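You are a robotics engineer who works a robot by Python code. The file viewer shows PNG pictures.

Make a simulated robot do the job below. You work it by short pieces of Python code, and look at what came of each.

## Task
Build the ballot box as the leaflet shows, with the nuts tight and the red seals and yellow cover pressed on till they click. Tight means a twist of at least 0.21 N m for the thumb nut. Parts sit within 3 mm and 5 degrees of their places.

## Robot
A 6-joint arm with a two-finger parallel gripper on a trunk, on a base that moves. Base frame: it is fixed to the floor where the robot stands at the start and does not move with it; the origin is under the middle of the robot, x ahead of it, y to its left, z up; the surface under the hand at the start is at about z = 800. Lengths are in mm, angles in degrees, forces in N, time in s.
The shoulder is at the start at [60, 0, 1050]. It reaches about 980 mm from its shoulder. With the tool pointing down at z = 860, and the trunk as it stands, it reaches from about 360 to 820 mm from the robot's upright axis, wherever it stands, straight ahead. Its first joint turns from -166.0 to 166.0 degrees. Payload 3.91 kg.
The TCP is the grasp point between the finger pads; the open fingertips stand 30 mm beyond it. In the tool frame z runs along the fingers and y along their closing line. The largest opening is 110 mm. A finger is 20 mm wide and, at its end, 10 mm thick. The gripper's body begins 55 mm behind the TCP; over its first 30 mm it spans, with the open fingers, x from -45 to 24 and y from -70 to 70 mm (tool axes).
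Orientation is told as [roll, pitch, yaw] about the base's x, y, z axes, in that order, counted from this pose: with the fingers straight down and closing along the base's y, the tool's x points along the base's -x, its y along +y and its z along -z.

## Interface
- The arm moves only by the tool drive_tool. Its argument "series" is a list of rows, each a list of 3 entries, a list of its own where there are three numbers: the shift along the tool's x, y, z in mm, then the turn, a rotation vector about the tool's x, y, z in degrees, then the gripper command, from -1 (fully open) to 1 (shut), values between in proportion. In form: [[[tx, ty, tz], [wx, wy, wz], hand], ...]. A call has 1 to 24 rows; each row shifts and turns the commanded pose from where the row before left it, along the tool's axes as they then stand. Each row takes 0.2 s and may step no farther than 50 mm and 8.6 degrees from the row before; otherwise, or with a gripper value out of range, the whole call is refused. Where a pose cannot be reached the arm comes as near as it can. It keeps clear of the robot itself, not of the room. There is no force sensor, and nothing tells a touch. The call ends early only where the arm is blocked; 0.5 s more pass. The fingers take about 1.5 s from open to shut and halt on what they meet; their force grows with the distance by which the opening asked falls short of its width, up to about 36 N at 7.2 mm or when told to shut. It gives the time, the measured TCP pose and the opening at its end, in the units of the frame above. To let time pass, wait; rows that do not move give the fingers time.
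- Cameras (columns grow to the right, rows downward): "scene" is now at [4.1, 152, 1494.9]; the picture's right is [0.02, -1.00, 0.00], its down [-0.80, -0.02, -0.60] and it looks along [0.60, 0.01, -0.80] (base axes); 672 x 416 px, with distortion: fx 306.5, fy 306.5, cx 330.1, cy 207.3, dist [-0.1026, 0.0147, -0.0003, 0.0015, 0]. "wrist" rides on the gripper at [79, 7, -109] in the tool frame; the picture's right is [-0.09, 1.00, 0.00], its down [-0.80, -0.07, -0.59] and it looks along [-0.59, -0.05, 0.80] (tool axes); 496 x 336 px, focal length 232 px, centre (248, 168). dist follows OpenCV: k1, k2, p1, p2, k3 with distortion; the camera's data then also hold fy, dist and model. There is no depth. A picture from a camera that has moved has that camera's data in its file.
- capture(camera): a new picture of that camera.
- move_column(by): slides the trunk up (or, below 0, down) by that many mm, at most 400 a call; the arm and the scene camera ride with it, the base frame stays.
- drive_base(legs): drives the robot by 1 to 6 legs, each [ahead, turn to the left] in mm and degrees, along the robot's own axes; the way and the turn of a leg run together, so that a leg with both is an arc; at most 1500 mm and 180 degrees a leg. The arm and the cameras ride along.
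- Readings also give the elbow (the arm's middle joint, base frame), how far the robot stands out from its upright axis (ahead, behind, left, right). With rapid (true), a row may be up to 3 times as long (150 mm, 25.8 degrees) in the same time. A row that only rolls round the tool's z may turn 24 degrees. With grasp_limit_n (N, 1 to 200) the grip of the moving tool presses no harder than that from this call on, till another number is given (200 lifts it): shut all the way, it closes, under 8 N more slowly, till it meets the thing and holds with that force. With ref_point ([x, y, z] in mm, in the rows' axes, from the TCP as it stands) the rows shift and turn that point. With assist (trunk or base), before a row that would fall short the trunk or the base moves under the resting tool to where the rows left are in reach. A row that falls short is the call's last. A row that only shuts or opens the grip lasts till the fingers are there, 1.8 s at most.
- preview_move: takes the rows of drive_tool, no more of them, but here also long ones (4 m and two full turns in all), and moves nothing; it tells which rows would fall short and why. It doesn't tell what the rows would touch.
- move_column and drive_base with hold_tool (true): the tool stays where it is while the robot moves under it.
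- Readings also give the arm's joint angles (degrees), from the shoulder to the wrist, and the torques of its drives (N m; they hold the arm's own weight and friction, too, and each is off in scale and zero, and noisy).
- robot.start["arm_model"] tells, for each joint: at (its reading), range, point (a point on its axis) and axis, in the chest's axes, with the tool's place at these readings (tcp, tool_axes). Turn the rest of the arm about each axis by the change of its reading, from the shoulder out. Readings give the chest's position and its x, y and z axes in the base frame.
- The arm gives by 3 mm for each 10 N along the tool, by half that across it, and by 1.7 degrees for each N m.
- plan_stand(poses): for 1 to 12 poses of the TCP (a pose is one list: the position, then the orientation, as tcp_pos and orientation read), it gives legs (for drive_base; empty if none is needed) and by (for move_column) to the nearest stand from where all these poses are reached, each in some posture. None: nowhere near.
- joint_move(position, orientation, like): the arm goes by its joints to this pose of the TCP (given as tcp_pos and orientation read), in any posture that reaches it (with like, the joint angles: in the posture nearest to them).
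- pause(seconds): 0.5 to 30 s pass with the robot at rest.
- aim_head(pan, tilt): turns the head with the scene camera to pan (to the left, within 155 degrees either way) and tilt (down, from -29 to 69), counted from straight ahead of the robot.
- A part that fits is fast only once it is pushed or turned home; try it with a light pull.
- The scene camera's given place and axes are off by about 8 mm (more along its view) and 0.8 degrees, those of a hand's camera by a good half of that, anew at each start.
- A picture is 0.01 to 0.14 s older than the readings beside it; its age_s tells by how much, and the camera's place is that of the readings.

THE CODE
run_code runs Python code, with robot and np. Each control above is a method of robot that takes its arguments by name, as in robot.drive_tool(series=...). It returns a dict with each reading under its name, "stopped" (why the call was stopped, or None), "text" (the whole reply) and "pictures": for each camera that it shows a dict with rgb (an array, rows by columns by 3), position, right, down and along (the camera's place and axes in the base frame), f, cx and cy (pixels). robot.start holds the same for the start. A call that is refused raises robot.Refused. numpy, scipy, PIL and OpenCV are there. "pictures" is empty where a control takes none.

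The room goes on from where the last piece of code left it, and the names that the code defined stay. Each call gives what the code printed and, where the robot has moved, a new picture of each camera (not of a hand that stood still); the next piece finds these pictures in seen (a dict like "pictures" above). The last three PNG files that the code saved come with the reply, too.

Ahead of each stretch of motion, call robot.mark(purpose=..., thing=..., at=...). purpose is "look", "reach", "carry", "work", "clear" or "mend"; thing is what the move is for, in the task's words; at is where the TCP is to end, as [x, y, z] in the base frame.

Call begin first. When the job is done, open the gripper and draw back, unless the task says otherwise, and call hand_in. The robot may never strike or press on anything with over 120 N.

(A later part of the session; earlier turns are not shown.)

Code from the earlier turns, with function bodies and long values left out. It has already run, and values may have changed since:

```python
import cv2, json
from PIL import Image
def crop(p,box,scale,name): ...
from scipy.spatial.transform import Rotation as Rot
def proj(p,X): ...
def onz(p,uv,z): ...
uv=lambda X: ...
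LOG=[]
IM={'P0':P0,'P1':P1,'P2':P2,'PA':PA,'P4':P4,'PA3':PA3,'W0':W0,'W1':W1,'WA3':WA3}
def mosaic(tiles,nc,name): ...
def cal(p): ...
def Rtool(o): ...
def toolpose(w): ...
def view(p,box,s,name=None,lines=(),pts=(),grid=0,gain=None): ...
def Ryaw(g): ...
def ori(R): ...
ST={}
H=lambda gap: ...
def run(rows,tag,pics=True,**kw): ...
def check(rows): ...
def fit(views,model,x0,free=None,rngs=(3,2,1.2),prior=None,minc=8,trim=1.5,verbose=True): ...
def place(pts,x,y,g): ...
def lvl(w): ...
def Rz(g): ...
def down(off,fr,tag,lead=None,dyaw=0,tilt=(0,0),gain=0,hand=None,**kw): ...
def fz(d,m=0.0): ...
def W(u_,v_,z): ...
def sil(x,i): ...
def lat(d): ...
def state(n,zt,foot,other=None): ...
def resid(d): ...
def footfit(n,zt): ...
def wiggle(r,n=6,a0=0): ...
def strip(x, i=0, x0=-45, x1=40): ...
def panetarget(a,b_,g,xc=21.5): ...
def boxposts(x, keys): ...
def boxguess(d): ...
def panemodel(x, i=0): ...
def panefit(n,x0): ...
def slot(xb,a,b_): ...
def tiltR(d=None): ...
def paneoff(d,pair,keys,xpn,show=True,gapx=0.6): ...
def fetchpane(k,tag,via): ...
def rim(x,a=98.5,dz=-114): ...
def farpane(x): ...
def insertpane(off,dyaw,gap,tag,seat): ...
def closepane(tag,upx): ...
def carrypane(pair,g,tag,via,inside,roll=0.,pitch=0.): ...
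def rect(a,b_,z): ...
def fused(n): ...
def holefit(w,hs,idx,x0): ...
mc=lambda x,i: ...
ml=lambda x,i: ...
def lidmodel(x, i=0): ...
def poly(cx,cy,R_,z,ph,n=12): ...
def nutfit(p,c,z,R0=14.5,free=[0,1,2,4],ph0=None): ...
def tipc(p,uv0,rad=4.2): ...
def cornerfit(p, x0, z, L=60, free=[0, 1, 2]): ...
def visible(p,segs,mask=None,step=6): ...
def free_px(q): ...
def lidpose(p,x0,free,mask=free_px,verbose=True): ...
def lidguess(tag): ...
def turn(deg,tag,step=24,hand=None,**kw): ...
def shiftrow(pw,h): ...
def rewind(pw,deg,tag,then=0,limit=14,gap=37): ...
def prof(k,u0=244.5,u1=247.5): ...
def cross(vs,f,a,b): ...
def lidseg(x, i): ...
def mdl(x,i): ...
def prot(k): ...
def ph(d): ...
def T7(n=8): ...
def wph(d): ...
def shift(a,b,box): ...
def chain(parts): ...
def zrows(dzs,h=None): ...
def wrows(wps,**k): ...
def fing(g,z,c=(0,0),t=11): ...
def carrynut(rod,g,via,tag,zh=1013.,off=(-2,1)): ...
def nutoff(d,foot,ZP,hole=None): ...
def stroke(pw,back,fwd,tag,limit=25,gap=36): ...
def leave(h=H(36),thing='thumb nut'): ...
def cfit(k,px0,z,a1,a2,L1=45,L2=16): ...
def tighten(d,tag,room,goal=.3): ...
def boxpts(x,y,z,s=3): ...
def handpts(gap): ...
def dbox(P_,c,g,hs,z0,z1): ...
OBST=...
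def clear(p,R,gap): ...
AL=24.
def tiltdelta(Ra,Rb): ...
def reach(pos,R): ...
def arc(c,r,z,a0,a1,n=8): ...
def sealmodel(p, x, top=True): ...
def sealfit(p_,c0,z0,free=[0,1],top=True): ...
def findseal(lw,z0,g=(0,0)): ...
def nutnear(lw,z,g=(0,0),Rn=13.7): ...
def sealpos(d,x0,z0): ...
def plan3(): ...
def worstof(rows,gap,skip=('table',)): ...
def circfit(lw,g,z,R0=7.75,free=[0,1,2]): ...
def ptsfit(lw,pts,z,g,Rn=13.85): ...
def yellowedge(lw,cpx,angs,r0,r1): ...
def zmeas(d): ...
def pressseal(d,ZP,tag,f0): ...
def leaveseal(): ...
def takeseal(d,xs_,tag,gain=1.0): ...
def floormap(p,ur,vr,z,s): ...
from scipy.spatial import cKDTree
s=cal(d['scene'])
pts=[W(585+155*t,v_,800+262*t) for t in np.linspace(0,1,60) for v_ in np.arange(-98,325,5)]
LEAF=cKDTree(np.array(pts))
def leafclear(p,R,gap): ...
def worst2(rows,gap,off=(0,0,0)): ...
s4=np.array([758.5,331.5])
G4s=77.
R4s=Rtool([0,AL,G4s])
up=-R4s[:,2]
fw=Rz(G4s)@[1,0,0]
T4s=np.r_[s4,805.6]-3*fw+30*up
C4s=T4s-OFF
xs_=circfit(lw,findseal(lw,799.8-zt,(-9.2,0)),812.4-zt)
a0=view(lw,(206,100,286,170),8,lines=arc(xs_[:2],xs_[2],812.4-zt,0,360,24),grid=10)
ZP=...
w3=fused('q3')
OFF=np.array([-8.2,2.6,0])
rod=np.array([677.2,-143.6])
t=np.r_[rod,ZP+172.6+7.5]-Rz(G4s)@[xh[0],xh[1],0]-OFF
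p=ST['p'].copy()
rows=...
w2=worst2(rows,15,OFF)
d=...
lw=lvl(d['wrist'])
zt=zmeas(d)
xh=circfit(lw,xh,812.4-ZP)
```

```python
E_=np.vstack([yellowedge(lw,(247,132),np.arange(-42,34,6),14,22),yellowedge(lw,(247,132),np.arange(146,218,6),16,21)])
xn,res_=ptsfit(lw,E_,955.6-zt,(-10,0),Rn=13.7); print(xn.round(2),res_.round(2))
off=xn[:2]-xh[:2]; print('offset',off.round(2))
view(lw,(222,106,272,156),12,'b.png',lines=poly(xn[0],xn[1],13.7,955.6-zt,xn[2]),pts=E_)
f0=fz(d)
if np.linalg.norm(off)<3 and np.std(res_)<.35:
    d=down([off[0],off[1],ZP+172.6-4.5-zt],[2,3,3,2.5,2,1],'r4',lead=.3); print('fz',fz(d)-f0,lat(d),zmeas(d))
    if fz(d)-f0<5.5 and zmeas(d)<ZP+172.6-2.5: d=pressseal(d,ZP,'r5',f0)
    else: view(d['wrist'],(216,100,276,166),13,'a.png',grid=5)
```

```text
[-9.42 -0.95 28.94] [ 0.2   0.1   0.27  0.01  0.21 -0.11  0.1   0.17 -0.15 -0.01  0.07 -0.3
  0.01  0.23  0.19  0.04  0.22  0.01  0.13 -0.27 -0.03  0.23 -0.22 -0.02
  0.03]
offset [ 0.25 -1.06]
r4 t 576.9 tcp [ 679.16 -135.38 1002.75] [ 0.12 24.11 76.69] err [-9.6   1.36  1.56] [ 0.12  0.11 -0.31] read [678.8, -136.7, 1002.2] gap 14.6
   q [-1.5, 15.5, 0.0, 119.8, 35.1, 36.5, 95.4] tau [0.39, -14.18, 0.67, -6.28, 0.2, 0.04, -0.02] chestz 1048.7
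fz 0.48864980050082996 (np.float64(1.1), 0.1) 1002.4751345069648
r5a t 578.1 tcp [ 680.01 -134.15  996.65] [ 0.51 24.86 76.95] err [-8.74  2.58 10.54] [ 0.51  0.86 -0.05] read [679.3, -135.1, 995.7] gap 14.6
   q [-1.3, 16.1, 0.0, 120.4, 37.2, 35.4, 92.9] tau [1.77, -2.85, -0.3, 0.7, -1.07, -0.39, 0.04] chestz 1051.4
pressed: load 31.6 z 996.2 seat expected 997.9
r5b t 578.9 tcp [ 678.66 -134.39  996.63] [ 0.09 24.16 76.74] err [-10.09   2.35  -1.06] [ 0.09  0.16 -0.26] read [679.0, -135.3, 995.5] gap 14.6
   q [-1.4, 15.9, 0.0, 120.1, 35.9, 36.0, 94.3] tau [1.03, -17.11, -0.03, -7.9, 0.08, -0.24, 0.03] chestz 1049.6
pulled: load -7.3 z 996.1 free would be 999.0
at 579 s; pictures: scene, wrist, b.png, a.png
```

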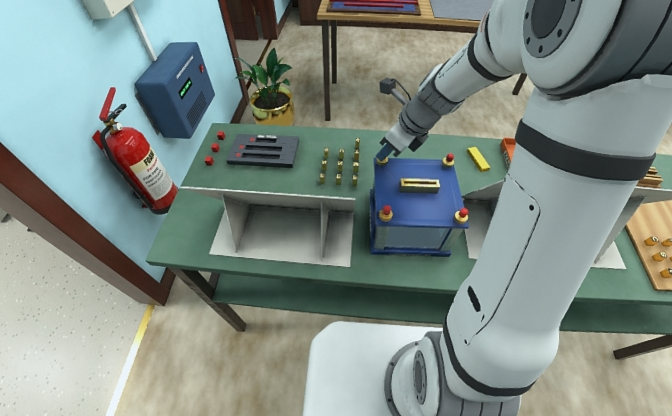

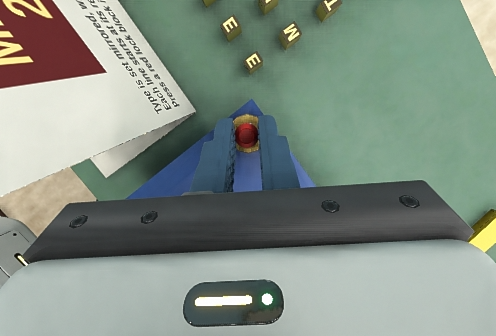

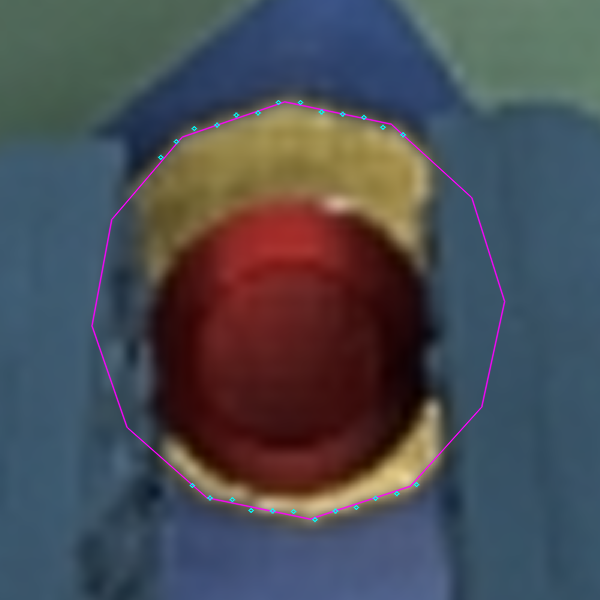

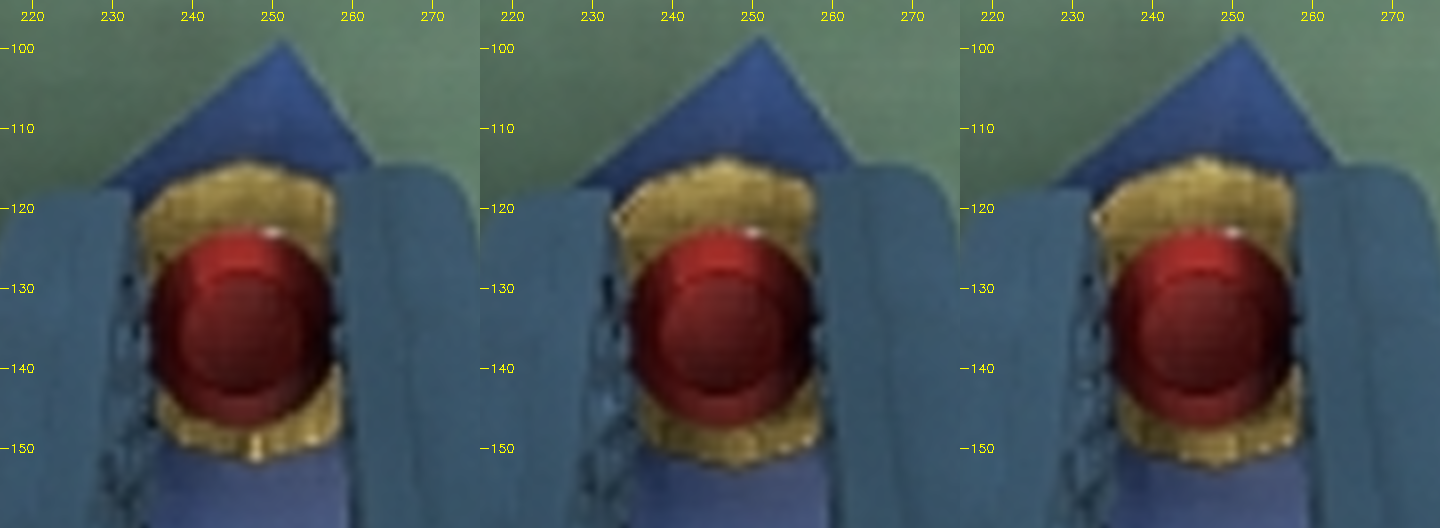

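```python
def boxedges(p,x,zb):
    # x: cx,cy,yaw,half length,half width,height ; top rectangle + bottom edges and uprights of faces that face the camera
    a,b,h=x[3],x[4],x[5]; S_=rect(a,b,zb+h); c=Rz(-x[2])@(p['position']-[x[0],x[1],0]); vis=[c[1]<-b,c[0]>a,c[1]>b,c[0]<-a]
    S_+=[e for e,v in zip(rect(a,b,zb),vis) if v]
    return place(np.array(S_,float),x[0],x[1],x[2])
tl=[]
for k in('p4','p6b','c9','c6','m7'):
    p_=fused(k); c0=proj(p_,[411,110,812])[0]
    x0=np.array([411,110,35,46,14,12.]); VIS=None
    x=x0.copy()
    if k!='m7':
        n0=len(boxedges(p_,x0,799.8))
        x=fit([p_],lambda x,i:boxedges(p_,x,799.8)[:n0],x0,rngs=(3,2,1.2,1),trim=1)
    tl.append(view(p_,(int(c0[0])-40,int(c0[1])-35,int(c0[0])+40,int(c0[1])+35),6,lines=boxedges(p_,x,799.8)))
tl.append(view(fused('p3a'),(160,15,240,85),6,gain=1.5))
mosaic(tl,3,'a.png')
for q in((179.5,71.5),(232.5,62)): print(onz(fused('p3a'),q,812)[0].round(1))
crop(IM['q3s'],(455,135,505,180),14,'b.png')
```

```text
Traceback (most recent call last):
  File "code195", line 13, in <module>
    x=fit([p_],lambda x,i:boxedges(p_,x,799.8)[:n0],x0,rngs=(3,2,1.2,1),trim=1)
  File "code19", line 36, in fit
    s=least_squares(f,x[free],loss='cauchy',f_scale=.4); x[free]=s.x
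  File "code19", line 32, in f
    t=Q[si,1]-Q[si,0]; t/=np.linalg.norm(t,axis=1,keepdims=True)
      ~^^^^^^
IndexError: index 4 is out of bounds for axis 0 with size 4
at 579 s; pictures: none, as the robot has not moved
```

```python
def boxvis(p,x):
    c=Rz(-x[2])@(p['position']-[x[0],x[1],0]); return [c[1]<-x[4]-8,c[0]>x[3]+8,c[1]>x[4]+8,c[0]<-x[3]-8]
def boxedges(x,zb,vis):
    a,b,h=x[3],x[4],x[5]; S_=rect(a,b,zb+h)+[e for e,v in zip(rect(a,b,zb),vis) if v]
    return place(np.array(S_,float),x[0],x[1],x[2])
tl=[]
for k in('p4','p6b','c9','c6','m7'):
    p_=fused(k); c0=proj(p_,[411,110,812])[0]
    x=np.array([411,110,35,46,14,12.]); vis=boxvis(p_,x)
    if k!='m7':
        x=fit([p_],lambda x,i:boxedges(x,799.8,vis),x,free=[0,1,2],rngs=(3,2),trim=1,verbose=False)
        x=fit([p_],lambda x,i:boxedges(x,799.8,vis),x,rngs=(2,1.2,1),trim=1)
    tl.append(view(p_,(int(c0[0])-40,int(c0[1])-35,int(c0[0])+40,int(c0[1])+35),6,lines=boxedges(x,799.8,vis)))
tl.append(view(fused('p3a'),(160,15,240,85),6,gain=1.5))
mosaic(tl,3,'a.png')
for q in((179.5,71.5),(232.5,62)): print(onz(fused('p3a'),q,812)[0].round(1))
crop(IM['q3s'],(455,135,505,180),14,'b.png')
```

```text
fit [414.65 108.9   35.06  46.04  14.48  13.95] n [198] mad 0.1
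fit [414.79 110.58  35.06  46.03  14.49  14.19] n [208] mad 0.09
fit [417.23 108.8   35.05  46.    14.52  14.07] n [210] mad 0.11
fit [416.87 110.11  35.07  46.36  14.65  14.05] n [199] mad 0.1
[366.8  93.9 812. ]
[382.5  70.8 812. ]
at 579 s; pictures: a.png, b.png
```

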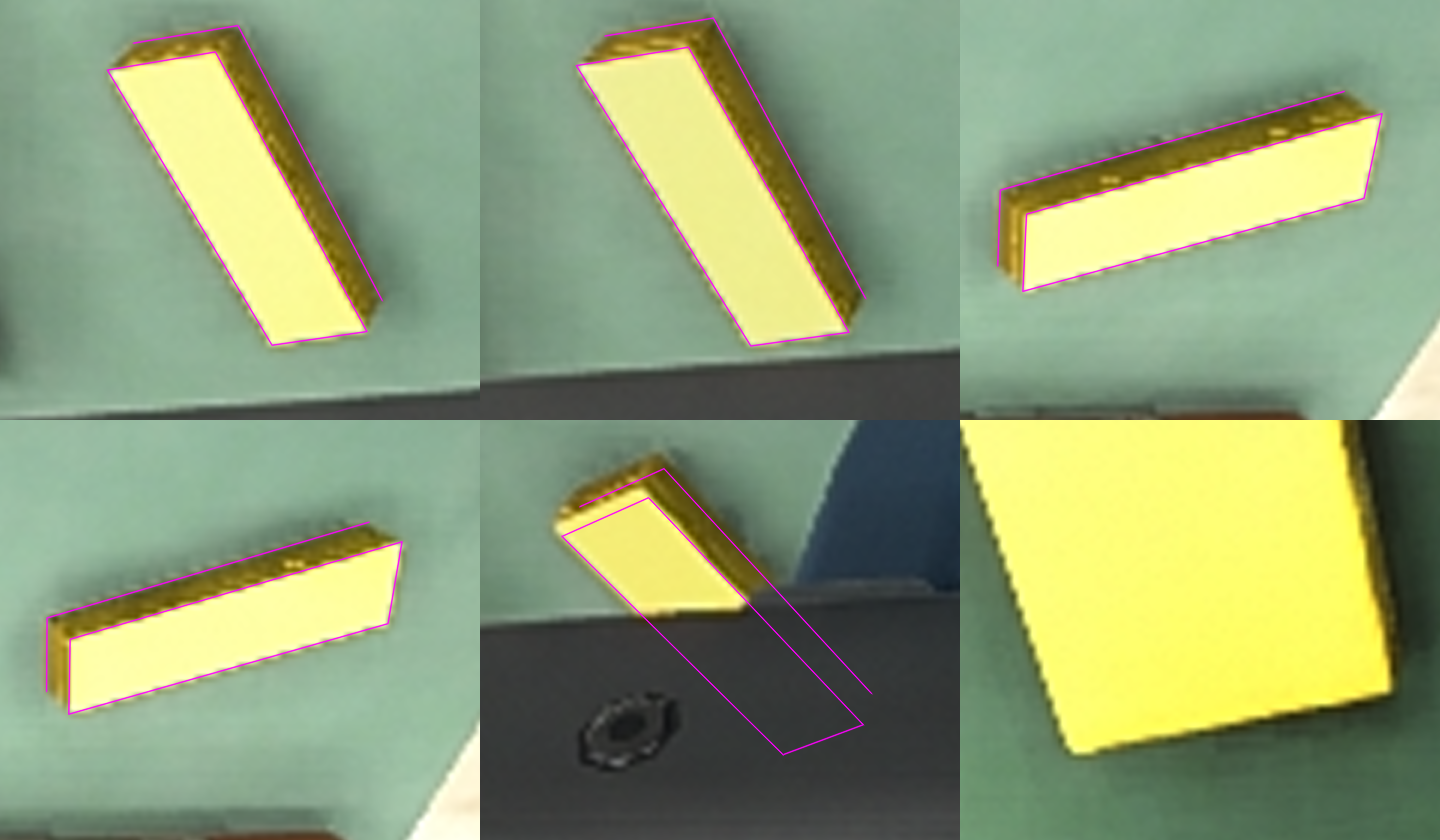

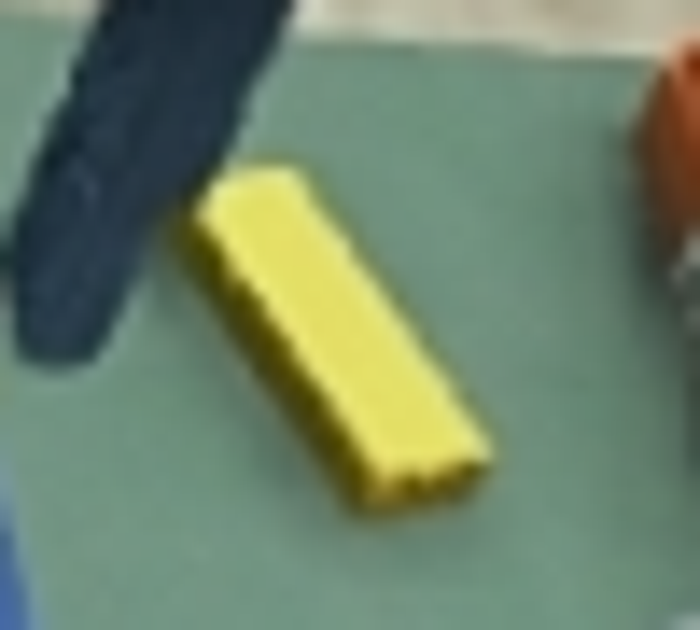

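```python
def armclear(p,R):
    r=LOG[-1]['r']; S_=np.array(r['chest position'])+60*np.array(r['chest axes'][0]); Wp=p-205*R[:,2]
    dv=Wp-S_; L_=np.linalg.norm(dv); e=dv/L_; a=(402**2-370**2+L_**2)/(2*L_); n_=np.array([0,0,1.])-e*e[2]; n_/=np.linalg.norm(n_); El=S_+a*e+np.sqrt(max(0,402**2-a*a))*n_
    P_=np.vstack([np.linspace(S_,El,30),np.linspace(El,Wp,30)])
    return int(min(LEAF.query(P_)[0].min(),dbox(P_,(725.5,-42),19.45,(97.5,97.5),800,980))-72)
def worst3(rows,off):
    P_,R_=ST['p'].copy(),ST['R'].copy(); out=[]
    for t_,w_,h in rows:
        P_=P_+R_@np.array(t_,float); R_=R_@Rot.from_rotvec(np.radians(w_)).as_matrix(); out.append(armclear(P_+off,R_))
    return out
OBST['NR']=((677.1,-144.1),0,(13,13),945,980); OBST['cover']=((414.5,109.5),35,(46,14.5),800,814)
OFF=np.array([-9.5,2,0]); cc=np.array([414.5,109.5,0])-OFF; GC=35.3
rows=chain([leaveseal(),zrows([14]),lambda:wrows([(ST['p']+[0,0,45],R4s),((500,20,1020),Rtool([0,5,45])),(cc+[0,0,930],GC),(cc+[0,0,884],GC)],v=42,blend=30,hand=H(41),hspan=(.2,.8))(),zrows([-7,-3])])
w2=worst2(rows,35,OFF); w3=worst3(rows,OFF); print(len(rows),w2,w3)
print('at grasp',armclear(np.array([414.5,109.5,832]),Ryaw(GC)))
if check(rows) and min(w2[4:])>15 and min(w3)>30:
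    run(rows[:2],'s0a')
    robot.mark(purpose='reach',thing='yellow cover',at=[414,110,832])
    d=run(rows[2:],'s0')
    lw=lvl(d['wrist']); zt=zmeas(d)
    def covermodel(x,zb,xmax=-14):
        a,b,h=x[3],x[4],x[5]
        S_=[[(-a,-b,zb+h),(-a,b,zb+h)],[(-a,-b,zb+h),(xmax,-b,zb+h)],[(-a,b,zb+h),(xmax,b,zb+h)],[(-a,-b,zb),(-a,b,zb)]]
        return place(np.array(S_,float),x[0],x[1],x[2])
    def fullcover(x,zb): return np.vstack([place(np.array(rect(x[3],x[4],zb+x[5]),float),x[0],x[1],x[2])])
    xc=fit([lw],lambda x,i:fullcover(x,799.8-zt),[0,0,0,46,14.4,14],free=[0,1,2],rngs=(5,3,1.5,1),trim=1)
    xc2=fit([lw],lambda x,i:fullcover(x,799.8-zt),xc,free=[0,1,2,3,4],rngs=(1.5,1),trim=1)
    view(lw,(186,20,306,190),6,'a.png',lines=fullcover(xc2,799.8-zt),grid=10)
```

```text
18 [1, 1, 2, 17, 99, 99, 99, 99, 99, 99, 99, 99, 99, 99, 99, 99, 99, 99] [130, 130, 144, 161, 175, 173, 173, 175, 176, 176, 168, 152, 135, 115, 95, 86, 83, 81]
at grasp 62
s0a t 579.8 tcp [ 678.42 -133.63  997.73] [ 0.02 24.17 76.85] err [-10.33   3.1    2.54] [ 0.02  0.17 -0.15] read [679.0, -134.3, 996.3] gap 26.6
   q [-1.3, 16.0, 0.0, 120.1, 35.9, 36.0, 94.2] tau [-0.19, -14.84, 0.03, -6.2, 0.18, -0.04, 0.0] chestz 1050.0
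s0 t 583.3 tcp [414.17 110.64 875.58] [ 0.04  0.24 35.13] err [-9.83  3.14  1.58] [ 0.04  0.24 -0.17] read [415.1, 109.8, 874.4] gap 40.8
   q [19.6, 56.5, 0.0, 64.7, 0.0, 58.6, 142.8] tau [-0.13, -27.44, 0.0, -7.06, -0.02, -0.02, -0.07] chestz 1050.0
fit [-0.39  0.43 -0.19 46.   14.4  14.  ] n [290] mad 0.3
fit [-0.87  0.4  -0.17 45.48 14.17 14.  ] n [303] mad 0.12
at 583 s; pictures: scene, wrist, a.png
```

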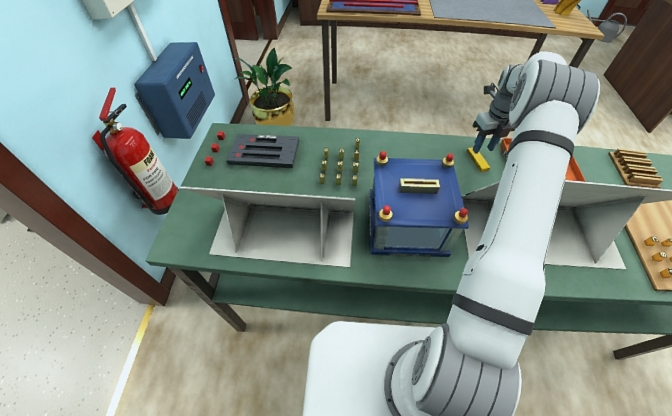

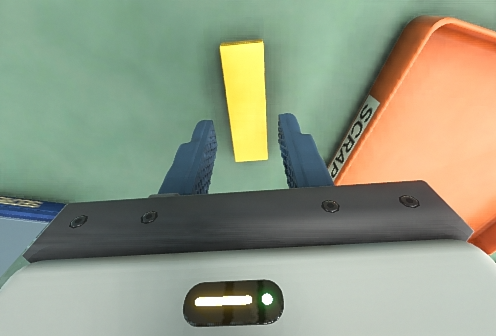

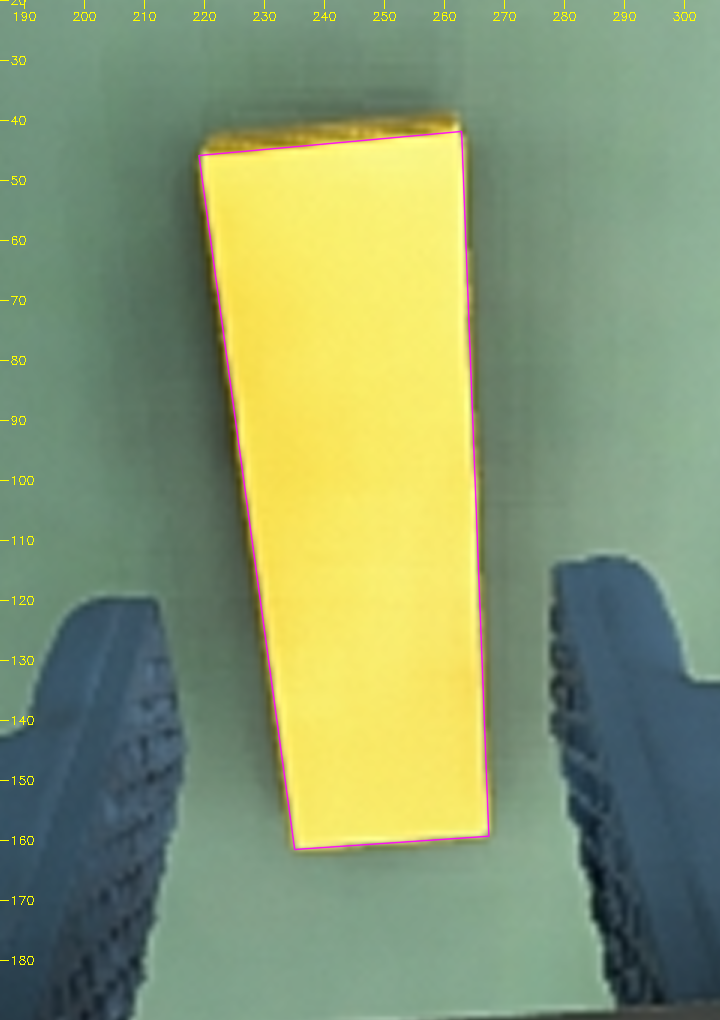

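```python
d=down([xc2[0]-.2,xc2[1],831.8-zt],[1.5,2.5,2.2,1.4,.7,.3],'s1',lead=.45,dyaw=xc2[2])
lw=lvl(d['wrist']); zt=zmeas(d); CV=np.array([0,0,0,45.5,14.2,14.])
xc=fit([lw],lambda x,i:fullcover(x,799.8-zt),CV,free=[0,1,2],rngs=(3,1.5,1),trim=1); print(fz(d),zt)
tl=[view(lw,(196,35,296,200),5.5,lines=fullcover(xc,799.8-zt),grid=10)]
if abs(xc[0])<2.5 and abs(xc[1])<2.5:
    pre=[[[-xc[0],xc[1],0],[0,0,0],ST['h']],[[0,0,0],[0,0,0],ST['h']]] if np.hypot(*xc[:2])>1.3 else []
    d=run(pre+[[[0,0,0],[0,0,0],1]],'s2'); ZP=(zmeas(d)+zt)/2; print('pick z',ZP,fz(d))
    lw=lvl(d['wrist']); xh=fit([lw],lambda x,i:fullcover(x,799.8-ZP),CV,free=[0,1,2],rngs=(3,1.5,1),trim=1)
    tl.append(view(lw,(196,35,296,200),5.5,lines=fullcover(xh,799.8-ZP),grid=10))
mosaic(tl,len(tl),'a.png')
# collar's pose from this stand
w3=fused('q3'); colm=lambda x,i:place(np.array(rect(x[3],x[4],x[5]),float),x[0],x[1],x[2])
xk=fit([w3],colm,[725.7,-41.7,109.45,42.7,11,968.5],free=[0,1,2,3,4],rngs=(2.5,1.5,1),trim=1)
```

```text
s1 t 584.9 tcp [412.19 110.94 831.73] [ 0.02  0.35 35.16] err [-10.7    3.72   0.91] [0.02 0.35 0.03] read [412.2, 109.8, 833.0] gap 40.8
   q [19.6, 60.2, 0.0, 64.3, 0.1, 55.3, 142.8] tau [-0.01, -27.64, 0.16, -7.22, -0.03, -0.01, -0.04] chestz 1050.0
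fit [ 0.42 -0.35 -0.16 45.5  14.2  14.  ] n [320] mad 0.15
1.3272255955892254 832.3630549644722
s2 t 585.6 tcp [413.37 111.56 832.49] [ 0.03  0.23 34.73] err [-9.52  4.35  1.68] [ 0.03  0.23 -0.4 ] read [413.7, 111.1, 833.0] gap 28.2
   q [19.6, 60.1, 0.0, 64.4, 0.0, 55.3, 143.3] tau [0.06, -27.04, -0.03, -7.2, 0.01, -0.08, -0.03] chestz 1050.0
pick z 832.554432413112 2.2162684307606413
fit [-0.12  0.18  0.12 45.5  14.2  14.  ] n [310] mad 0.14
fit [727.35 -41.01 109.6   42.56  10.86 968.5 ] n [149] mad 0.15
at 586 s; pictures: scene, wrist, a.png
```

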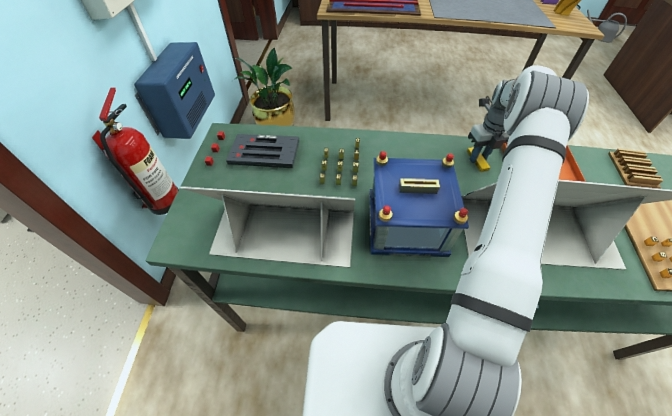

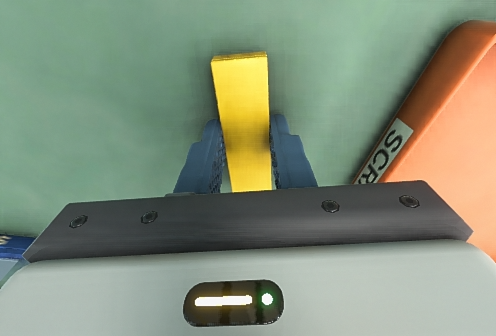

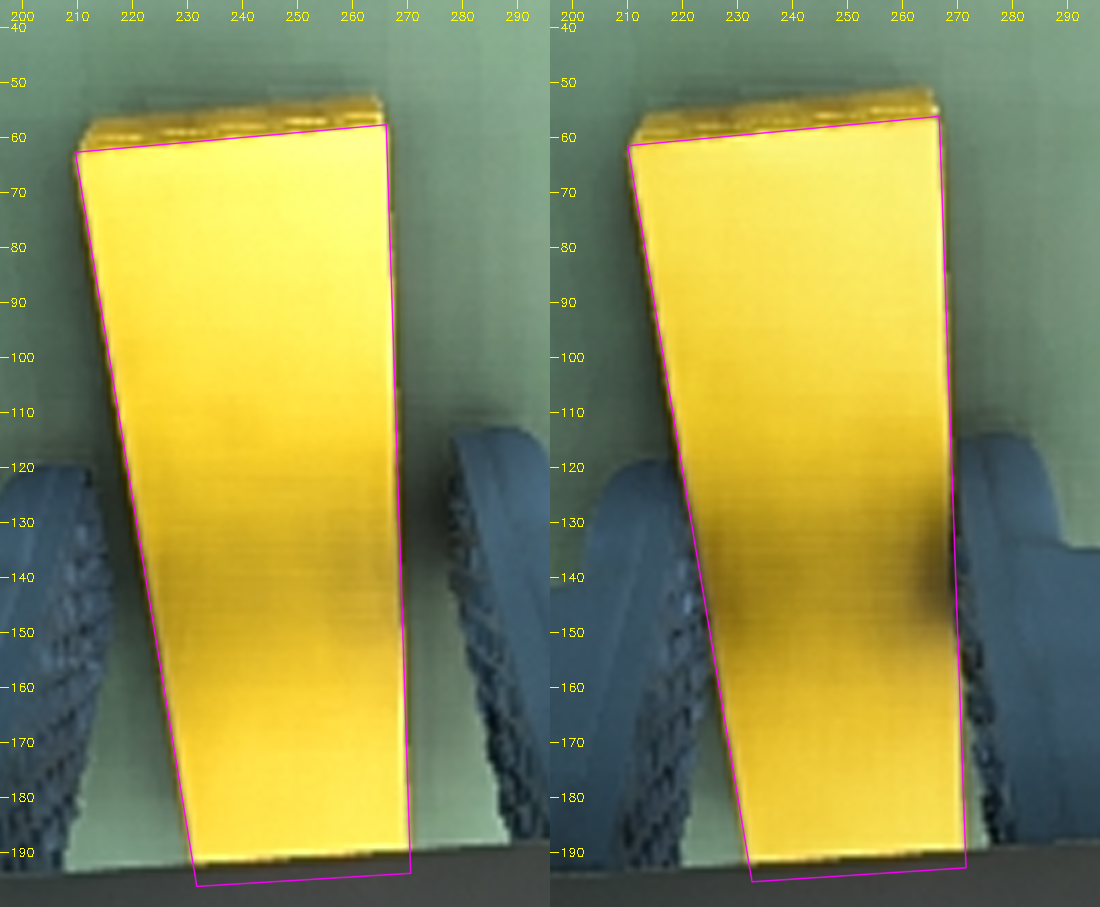

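```python
OFF=np.array([-9.3,2.2,0]); t=np.array([726.3,-41.6,1035.])-OFF
robot.mark(purpose='carry',thing='yellow cover',at=[726,-42,990])
p=ST['p'].copy()
rows=chain([zrows([4,12]),wrows([(p+[5,-3,90],40),((610,-15,1068),85),(t+[0,0,36],109.7),(t+[0,0,19],109.7)],v=42,blend=45),zrows([-8.5,-5.5,-3.5,-1.5])])
w2=worst2(rows,28,OFF); w3=worst3(rows,OFF); print(len(rows),w2,w3)
if check(rows) and min(w2[3:])>15 and min(w3)>30: d=run(rows,'s3')
lw=lvl(d['wrist']); zt=zmeas(d); xh=fit([lw],lambda x,i:fullcover(x,799.8-ZP),CV,free=[0,1,2],rngs=(3,1.5,1),trim=1)
view(lw,(206,28,276,78),16,'a.png',lines=fullcover(xh,799.8-ZP),grid=5,gain=.8)
```

```text
19 [-1, 2, 22, 99, 99, 99, 99, 99, 99, 99, 99, 99, 99, 99, 99, 99, 99, 99, 99] [63, 69, 78, 98, 119, 136, 149, 161, 174, 188, 197, 198, 193, 192, 181, 175, 170, 168, 167]
s3 t 589.8 tcp [ 727.17  -41.58 1034.21] [ -0.08   0.09 109.52] err [-8.43  2.22 -0.79] [-0.08  0.09 -0.18] read [726.7, -41.6, 1035.0] gap 28.2
   q [-1.1, 7.1, 0.0, 121.7, 0.0, 51.2, 89.3] tau [0.51, -12.43, -0.16, -6.8, -0.09, 0.13, -0.1] chestz 1050.0
fit [-0.14  0.14  0.09 45.5  14.2  14.  ] n [305] mad 0.18
at 590 s; pictures: scene, wrist, a.png
```

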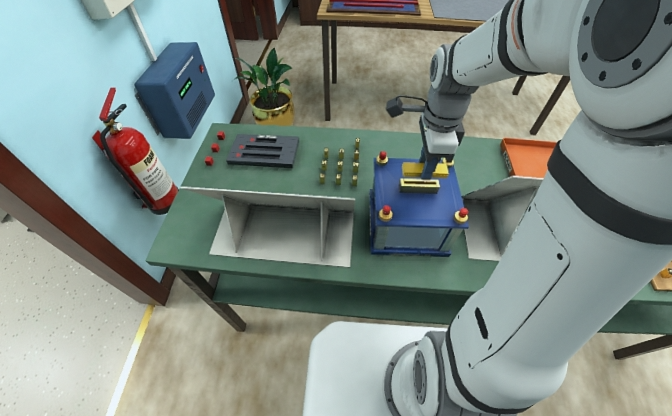

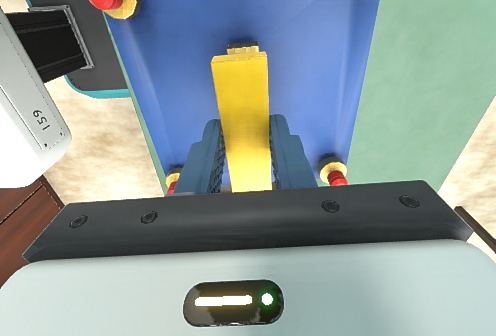

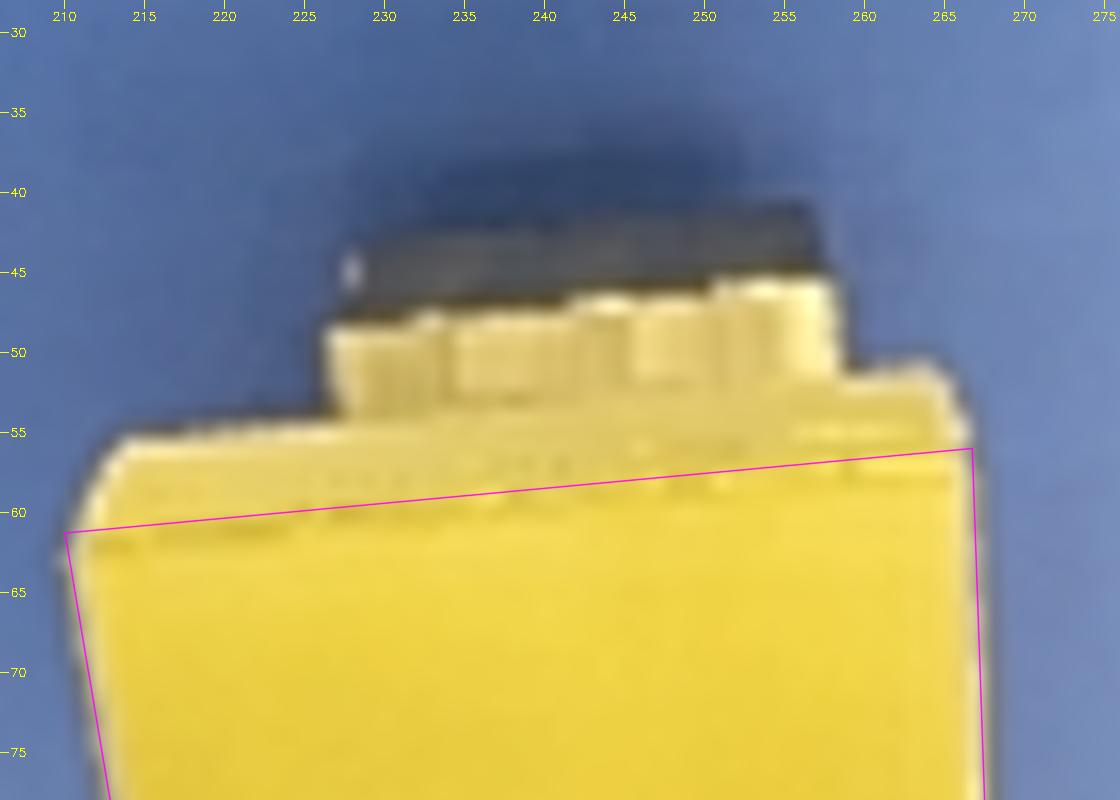

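```python
print(d['r']['tcp_pos'],d['r']['orientation'],xh,ZP,zt,CV)
w=IM['s3w']; lw=lvl(w)
print(onz(lw,np.array([[226.4,48.3],[258.0,45.4]]),968.5-zt).round(2))
print(onz(lw,np.array([[213.3,55.3],[264.8,50.7]]),-32.75).round(2))
view(lw,(180,10,300,110),8,'a.png',grid=10)
view(lw,(0,0,496,336),2,'b.png',grid=50)
print(fz(d))
```

```text
[726.7, -41.6, 1035.0] [-0.1, 0.0, 109.5] [-0.13593667  0.14292324  0.09065578 45.5        14.2        14.        ] 832.554432413112 1034.6039003349547 [ 0.   0.   0.  45.5 14.2 14. ]
[[-43.69  -9.7  -66.1 ]
 [-43.65  11.48 -66.1 ]]
[[-45.82 -14.14 -32.75]
 [-45.74  14.13 -32.75]]
-3.4143097167314544
at 590 s; pictures: a.png, b.png
```

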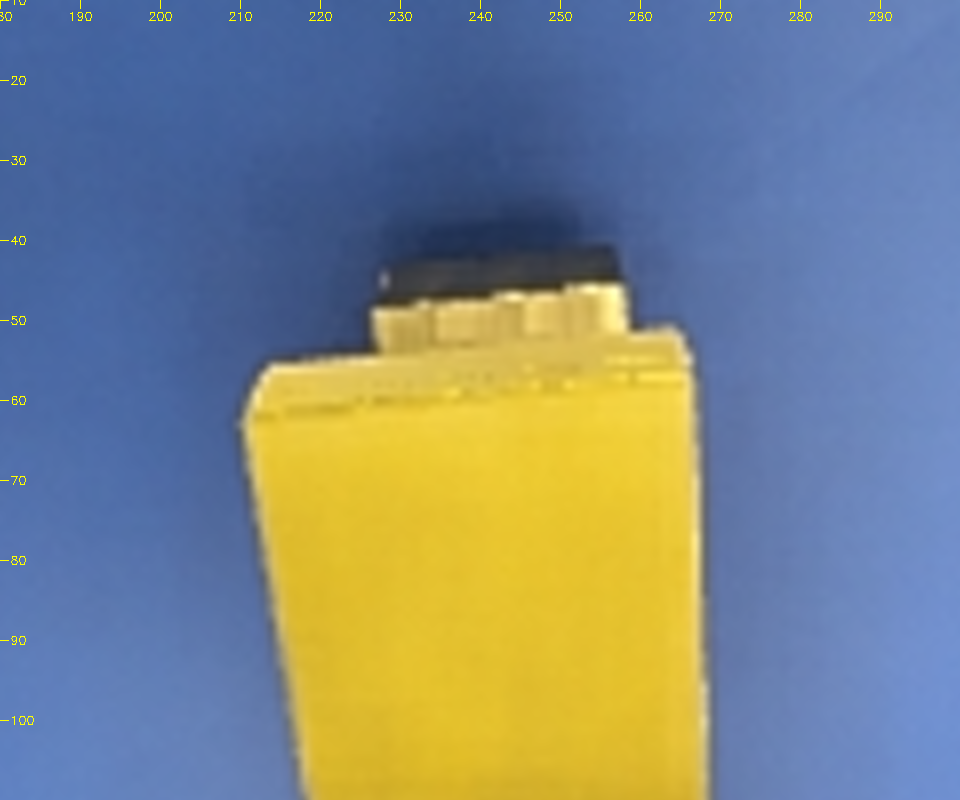

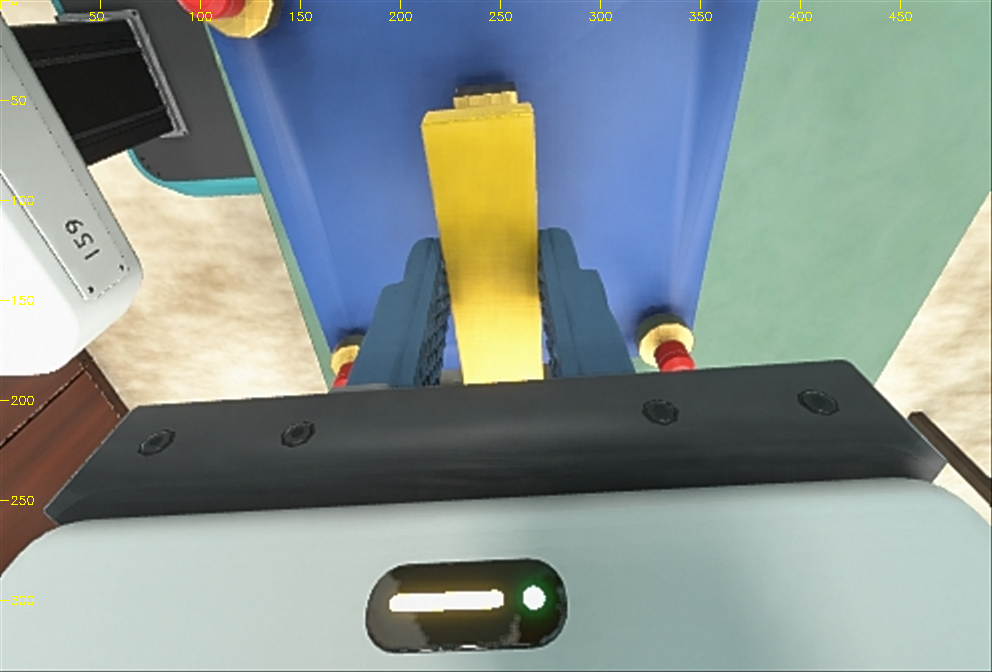

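```python
im=lw['rgb'].astype(float)
bl=im[...,2]-im[...,1]   # blueness
from scipy.ndimage import gaussian_filter1d
def edge(row,c0,c1):
    s=gaussian_filter1d(bl[row-1:row+2].mean(0),0.8); g=np.abs(np.gradient(s))[c0:c1]; i=g.argmax()
    a,b,c=g[max(i-1,0)],g[i],g[min(i+1,len(g)-1)]
    return c0+i+0.5*(a-c)/(a-2*b+c)
R_=[];L_=[]
for r in range(4,150,6):
    c=int(377-(377-349)*r/155); R_.append((edge(r,c-7,c+7),r))
for r in range(28,170,6):
    c=int(109+(160-109)*(r-20)/(160-20)); L_.append((edge(r,c-7,c+7),r))
for nm,E in(('R',R_),('L',L_)):
    for z in (944.5,):
        P=onz(lw,np.array(E),z-zt); k=np.polyfit(P[:,0],P[:,1],1)
        print(nm,z,'yaw',np.degrees(k[0]).round(2),'y0',k[1].round(2),'res',(P[:,1]-np.polyval(k,P[:,0])).round(2))
view(lw,(80,0,400,200),3,'a.png',pts=R_+L_)
print(d['r']['orientation'],ori(ST['mR']))
```

```text
R 944.5 yaw 0.03 y0 96.66 res [-0.01 -0.05 -0.03 -0.02 -0.02 -0.    0.02 -0.02 -0.01  0.03  0.03  0.05
  0.02  0.03  0.03  0.05  0.06  0.01 -0.03 -0.02 -0.01 -0.02 -0.05 -0.03
  0.  ]
L 944.5 yaw 0.02 y0 -94.96 res [ 0.15 -0.01 -0.01  0.03  0.09  0.01 -0.04 -0.03  0.02  0.01 -0.07 -0.1
 -0.09 -0.03 -0.08 -0.1   0.02  0.06 -0.02  0.02  0.    0.06  0.05  0.06]
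[-0.1, 0.0, 109.5] [ -0.0843982    0.08675544 109.52159002]
at 590 s; pictures: a.png
```

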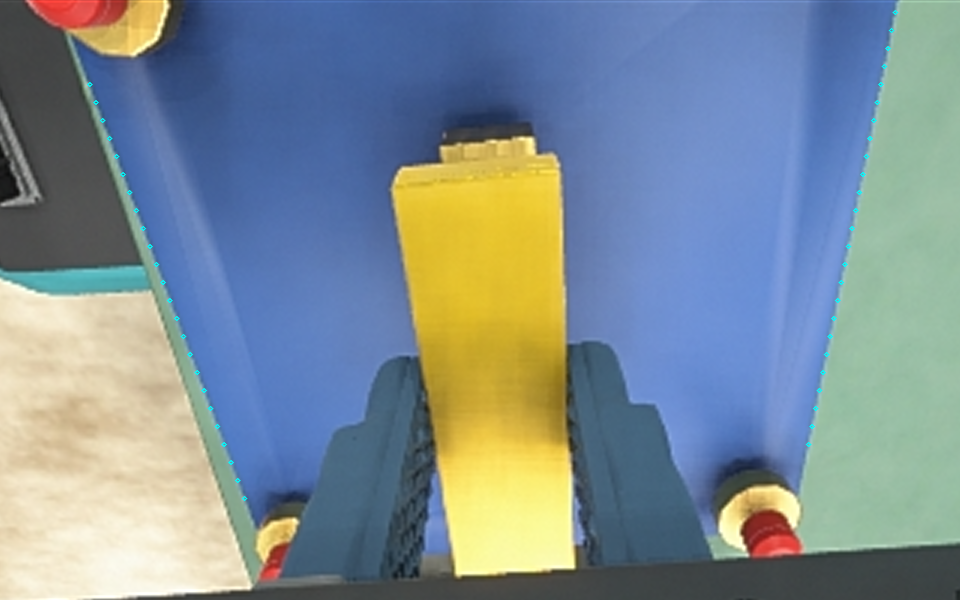

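```python
f0=fz(d)
robot.mark(purpose='carry',thing='yellow cover',at=[726.3,-42.4,997.3])
d=down((-0.9,0.8,-37.3),[5,9,9,6,4,2.5,1.8],'t1',lead=.35)
print(fz(d)-f0, lat(d))
lw=lvl(d['wrist']); view(lw,(180,20,300,110),8,'a.png',grid=10)
s=d['scene']; c=proj(s,np.array([726.3,-41.6,968.]))[0]; view(s,(c[0]-50,c[1]-40,c[0]+50,c[1]+40),9,'b.png')
```

```text
t1 t 591.4 tcp [ 724.64  -42.23 1000.69] [  0.01   0.09 109.5 ] err [-10.51   2.68   2.99] [ 0.01  0.09 -0.2 ] read [727.8, -44.9, 1000.7] gap 28.2
   q [-1.2, 10.5, 0.0, 123.8, 0.1, 45.7, 89.3] tau [0.79, -9.72, -0.02, -4.86, 0.09, 0.05, -0.09] chestz 1050.1
9.866767581134395 (np.float64(2.3), 0.2)
at 591 s; pictures: scene, wrist, a.png, b.png
```

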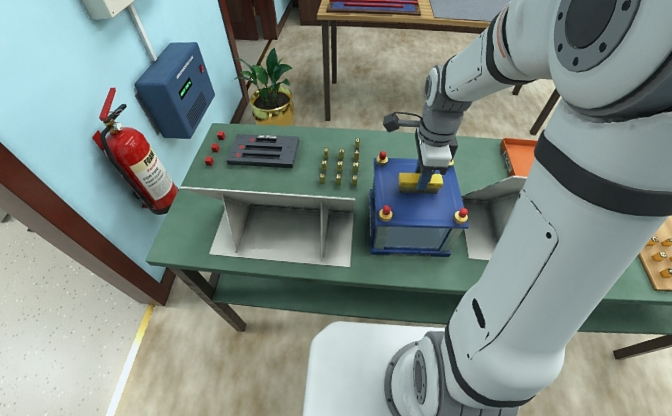

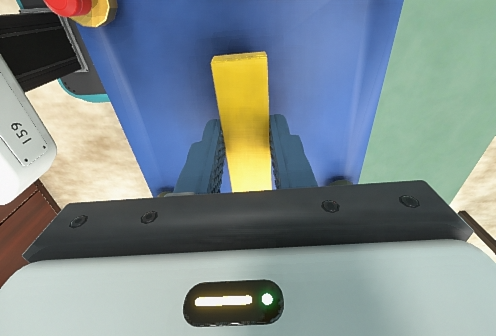

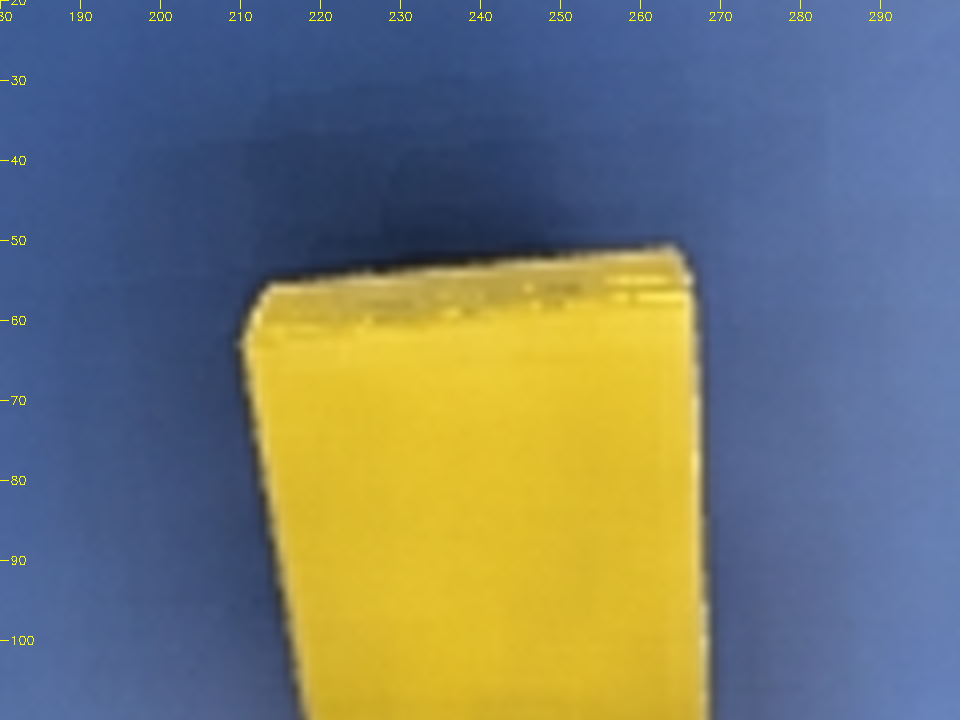

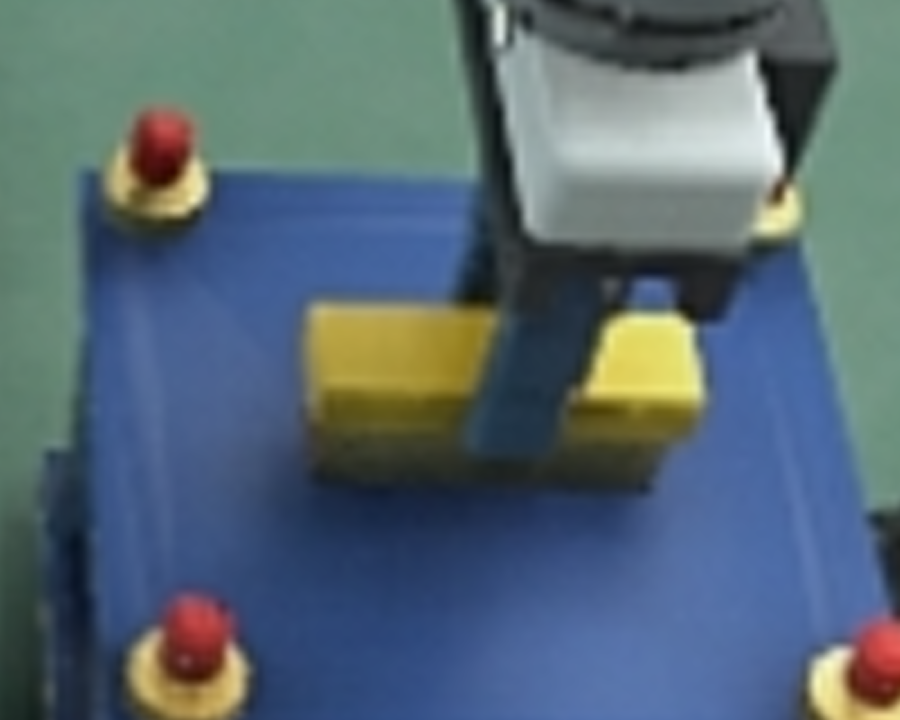

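```python
def lidedges(lw,zt,show=None):
    im=lw['rgb'].astype(float); bl=im[...,2]-im[...,1]
    out={};pts=[]
    for nm,y0 in(('R',95.8),('L',-95.8)):
        E=[]
        for x in np.arange(-70,60,5.):
            c,r=proj(lw,np.array([x,y0,944.5-zt]))[0]; r=int(round(r)); c=int(round(c))
            if r<3 or r>175: continue
            s=gaussian_filter1d(bl[r-1:r+2].mean(0),0.8); g=np.abs(np.gradient(s))[c-6:c+7]; i=g.argmax()
            if i in(0,12): continue
            a,b,c_=g[i-1],g[i],g[i+1]; E.append((c-6+i+0.5*(a-c_)/(a-2*b+c_),r))
        P=onz(lw,np.array(E),944.5-zt); k=np.polyfit(P[:,0],P[:,1],1); res=P[:,1]-np.polyval(k,P[:,0]); m=np.abs(res)<max(0.15,2*np.median(np.abs(res)))
        k=np.polyfit(P[m,0],P[m,1],1); out[nm]=(np.degrees(k[0]),k[1]); pts+=E
        print(nm,'yaw',np.degrees(k[0]).round(2),'y0',k[1].round(2),'n',m.sum(),len(m),'rms',res[m].std().round(2))
    print('centre y',((out['R'][1]+out['L'][1])/2).round(2),'half',((out['R'][1]-out['L'][1])/2).round(2))
    if show: view(lw,(40,0,440,200),2.5,show,pts=pts)
    return out
l0=lvl(IM['s3w']); l1=lvl(IM['t1w'])
lidedges(l0,1034.6); lidedges(l1,1000.69,'a.png')
for tg in ('s2','s3','t1'):
    for e in LOG:
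        if e['tag']==tg and e['r']['t']>570: print(tg,e['r']['t'],e['r']['tcp_pos'],toolpose(e['wrist'])[0].round(2),e['cmd'][0].round(2),e['r']['chest position'],e['r']['joint angles'])
Image.fromarray(np.hstack([view(l0,(70,0,170,40),6),view(l1,(30,0,130,40),6)])).save('b.png')
```

```text
R yaw 0.01 y0 96.65 n 23 23 rms 0.03
L yaw 0.0 y0 -94.95 n 25 26 rms 0.13
centre y 0.85 half 95.8
R yaw 0.13 y0 95.28 n 24 24 rms 0.02
L yaw -0.01 y0 -96.49 n 14 23 rms 0.07
centre y -0.61 half 95.88
s2 585.6 [413.7, 111.1, 833.0] [413.37 111.56 832.49] [422.89 107.21 830.81] [1161.8, 104.8, 1050.0] [19.6, 60.1, 0.0, 64.4, 0.0, 55.3, 143.3]
s3 589.8 [726.7, -41.6, 1035.0] [ 727.17  -41.58 1034.21] [ 735.6  -43.8 1035. ] [1161.9, 104.8, 1050.0] [-1.1, 7.1, 0.0, 121.7, 0.0, 51.2, 89.3]
t1 591.4 [727.8, -44.9, 1000.7] [ 724.64  -42.23 1000.69] [735.15 -44.92 997.7 ] [1162.3, 104.9, 1050.1] [-1.2, 10.5, 0.0, 123.8, 0.1, 45.7, 89.3]
at 591 s; pictures: a.png, b.png
```

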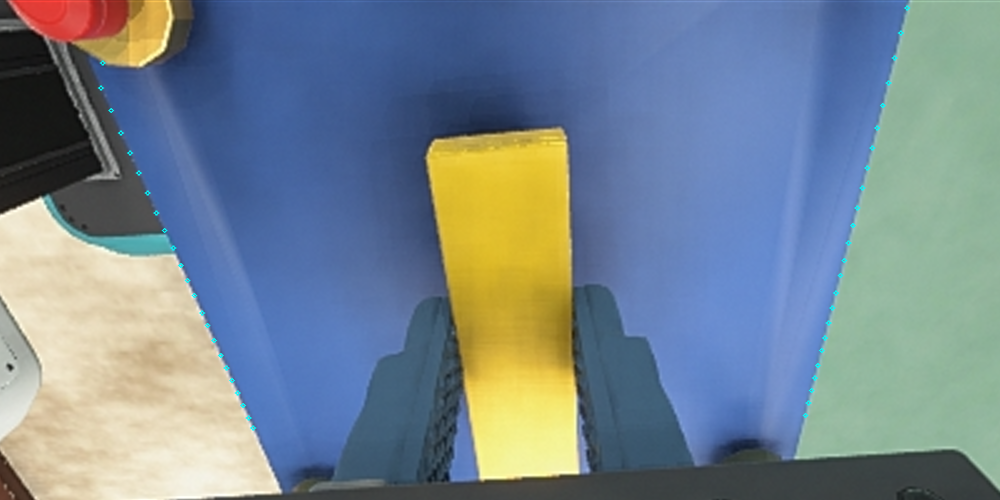

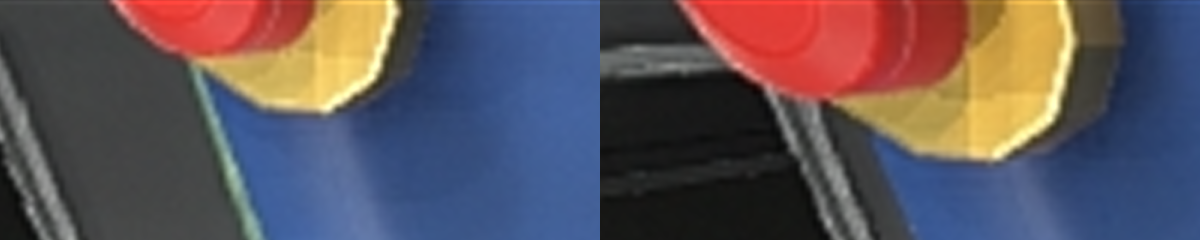

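```python
A=np.array([[70+325/6,113/6],[70+383/6,72/6],[70+398/6,16/6]]); B=np.array([[30+397/6,159/6],[30+455/6,113/6],[30+474/6,42/6]])
for z in (954,956,958,960,962):
    a=onz(l0,A,z-1034.6); b=onz(l1,B,z-1000.69); print(z,a[:,:2].round(2).tolist(),(b-a)[:,:2].round(2).tolist())
# rectified views at the nut's top plane
def rectv(lw,zt,z,box,s=16):
    xs=np.arange(box[0],box[1],1/s); ys=np.arange(box[2],box[3],1/s)
    Y,X=np.meshgrid(ys,xs); P=np.stack([X.ravel(),Y.ravel(),np.full(X.size,z-zt)],1)
    Q=proj(lw,P).reshape(X.shape+(2,)).astype(np.float32)
    return cv2.remap(lw['rgb'],Q[...,0],Q[...,1],cv2.INTER_CUBIC)
ra=rectv(l0,1034.6,958,(-85,-55,-100,-55)); rb=rectv(l1,1000.69,958,(-85,-55,-100,-55))
Image.fromarray(np.hstack([ra,rb])).save('a.png')
```

```text
954 [[-65.24, -77.86], [-68.45, -69.87], [-73.26, -66.34]] [[1.46, -1.76], [1.59, -2.68], [1.32, -2.11]]
956 [[-65.29, -76.95], [-68.46, -69.05], [-73.22, -65.56]] [[1.43, -1.54], [1.57, -2.47], [1.31, -1.91]]
958 [[-65.33, -76.05], [-68.47, -68.23], [-73.18, -64.77]] [[1.4, -1.32], [1.54, -2.26], [1.3, -1.71]]
960 [[-65.38, -75.14], [-68.48, -67.41], [-73.14, -63.99]] [[1.37, -1.1], [1.52, -2.04], [1.29, -1.52]]
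962 [[-65.42, -74.24], [-68.49, -66.6], [-73.1, -63.21]] [[1.35, -0.88], [1.5, -1.83], [1.29, -1.32]]
at 591 s; pictures: a.png
```

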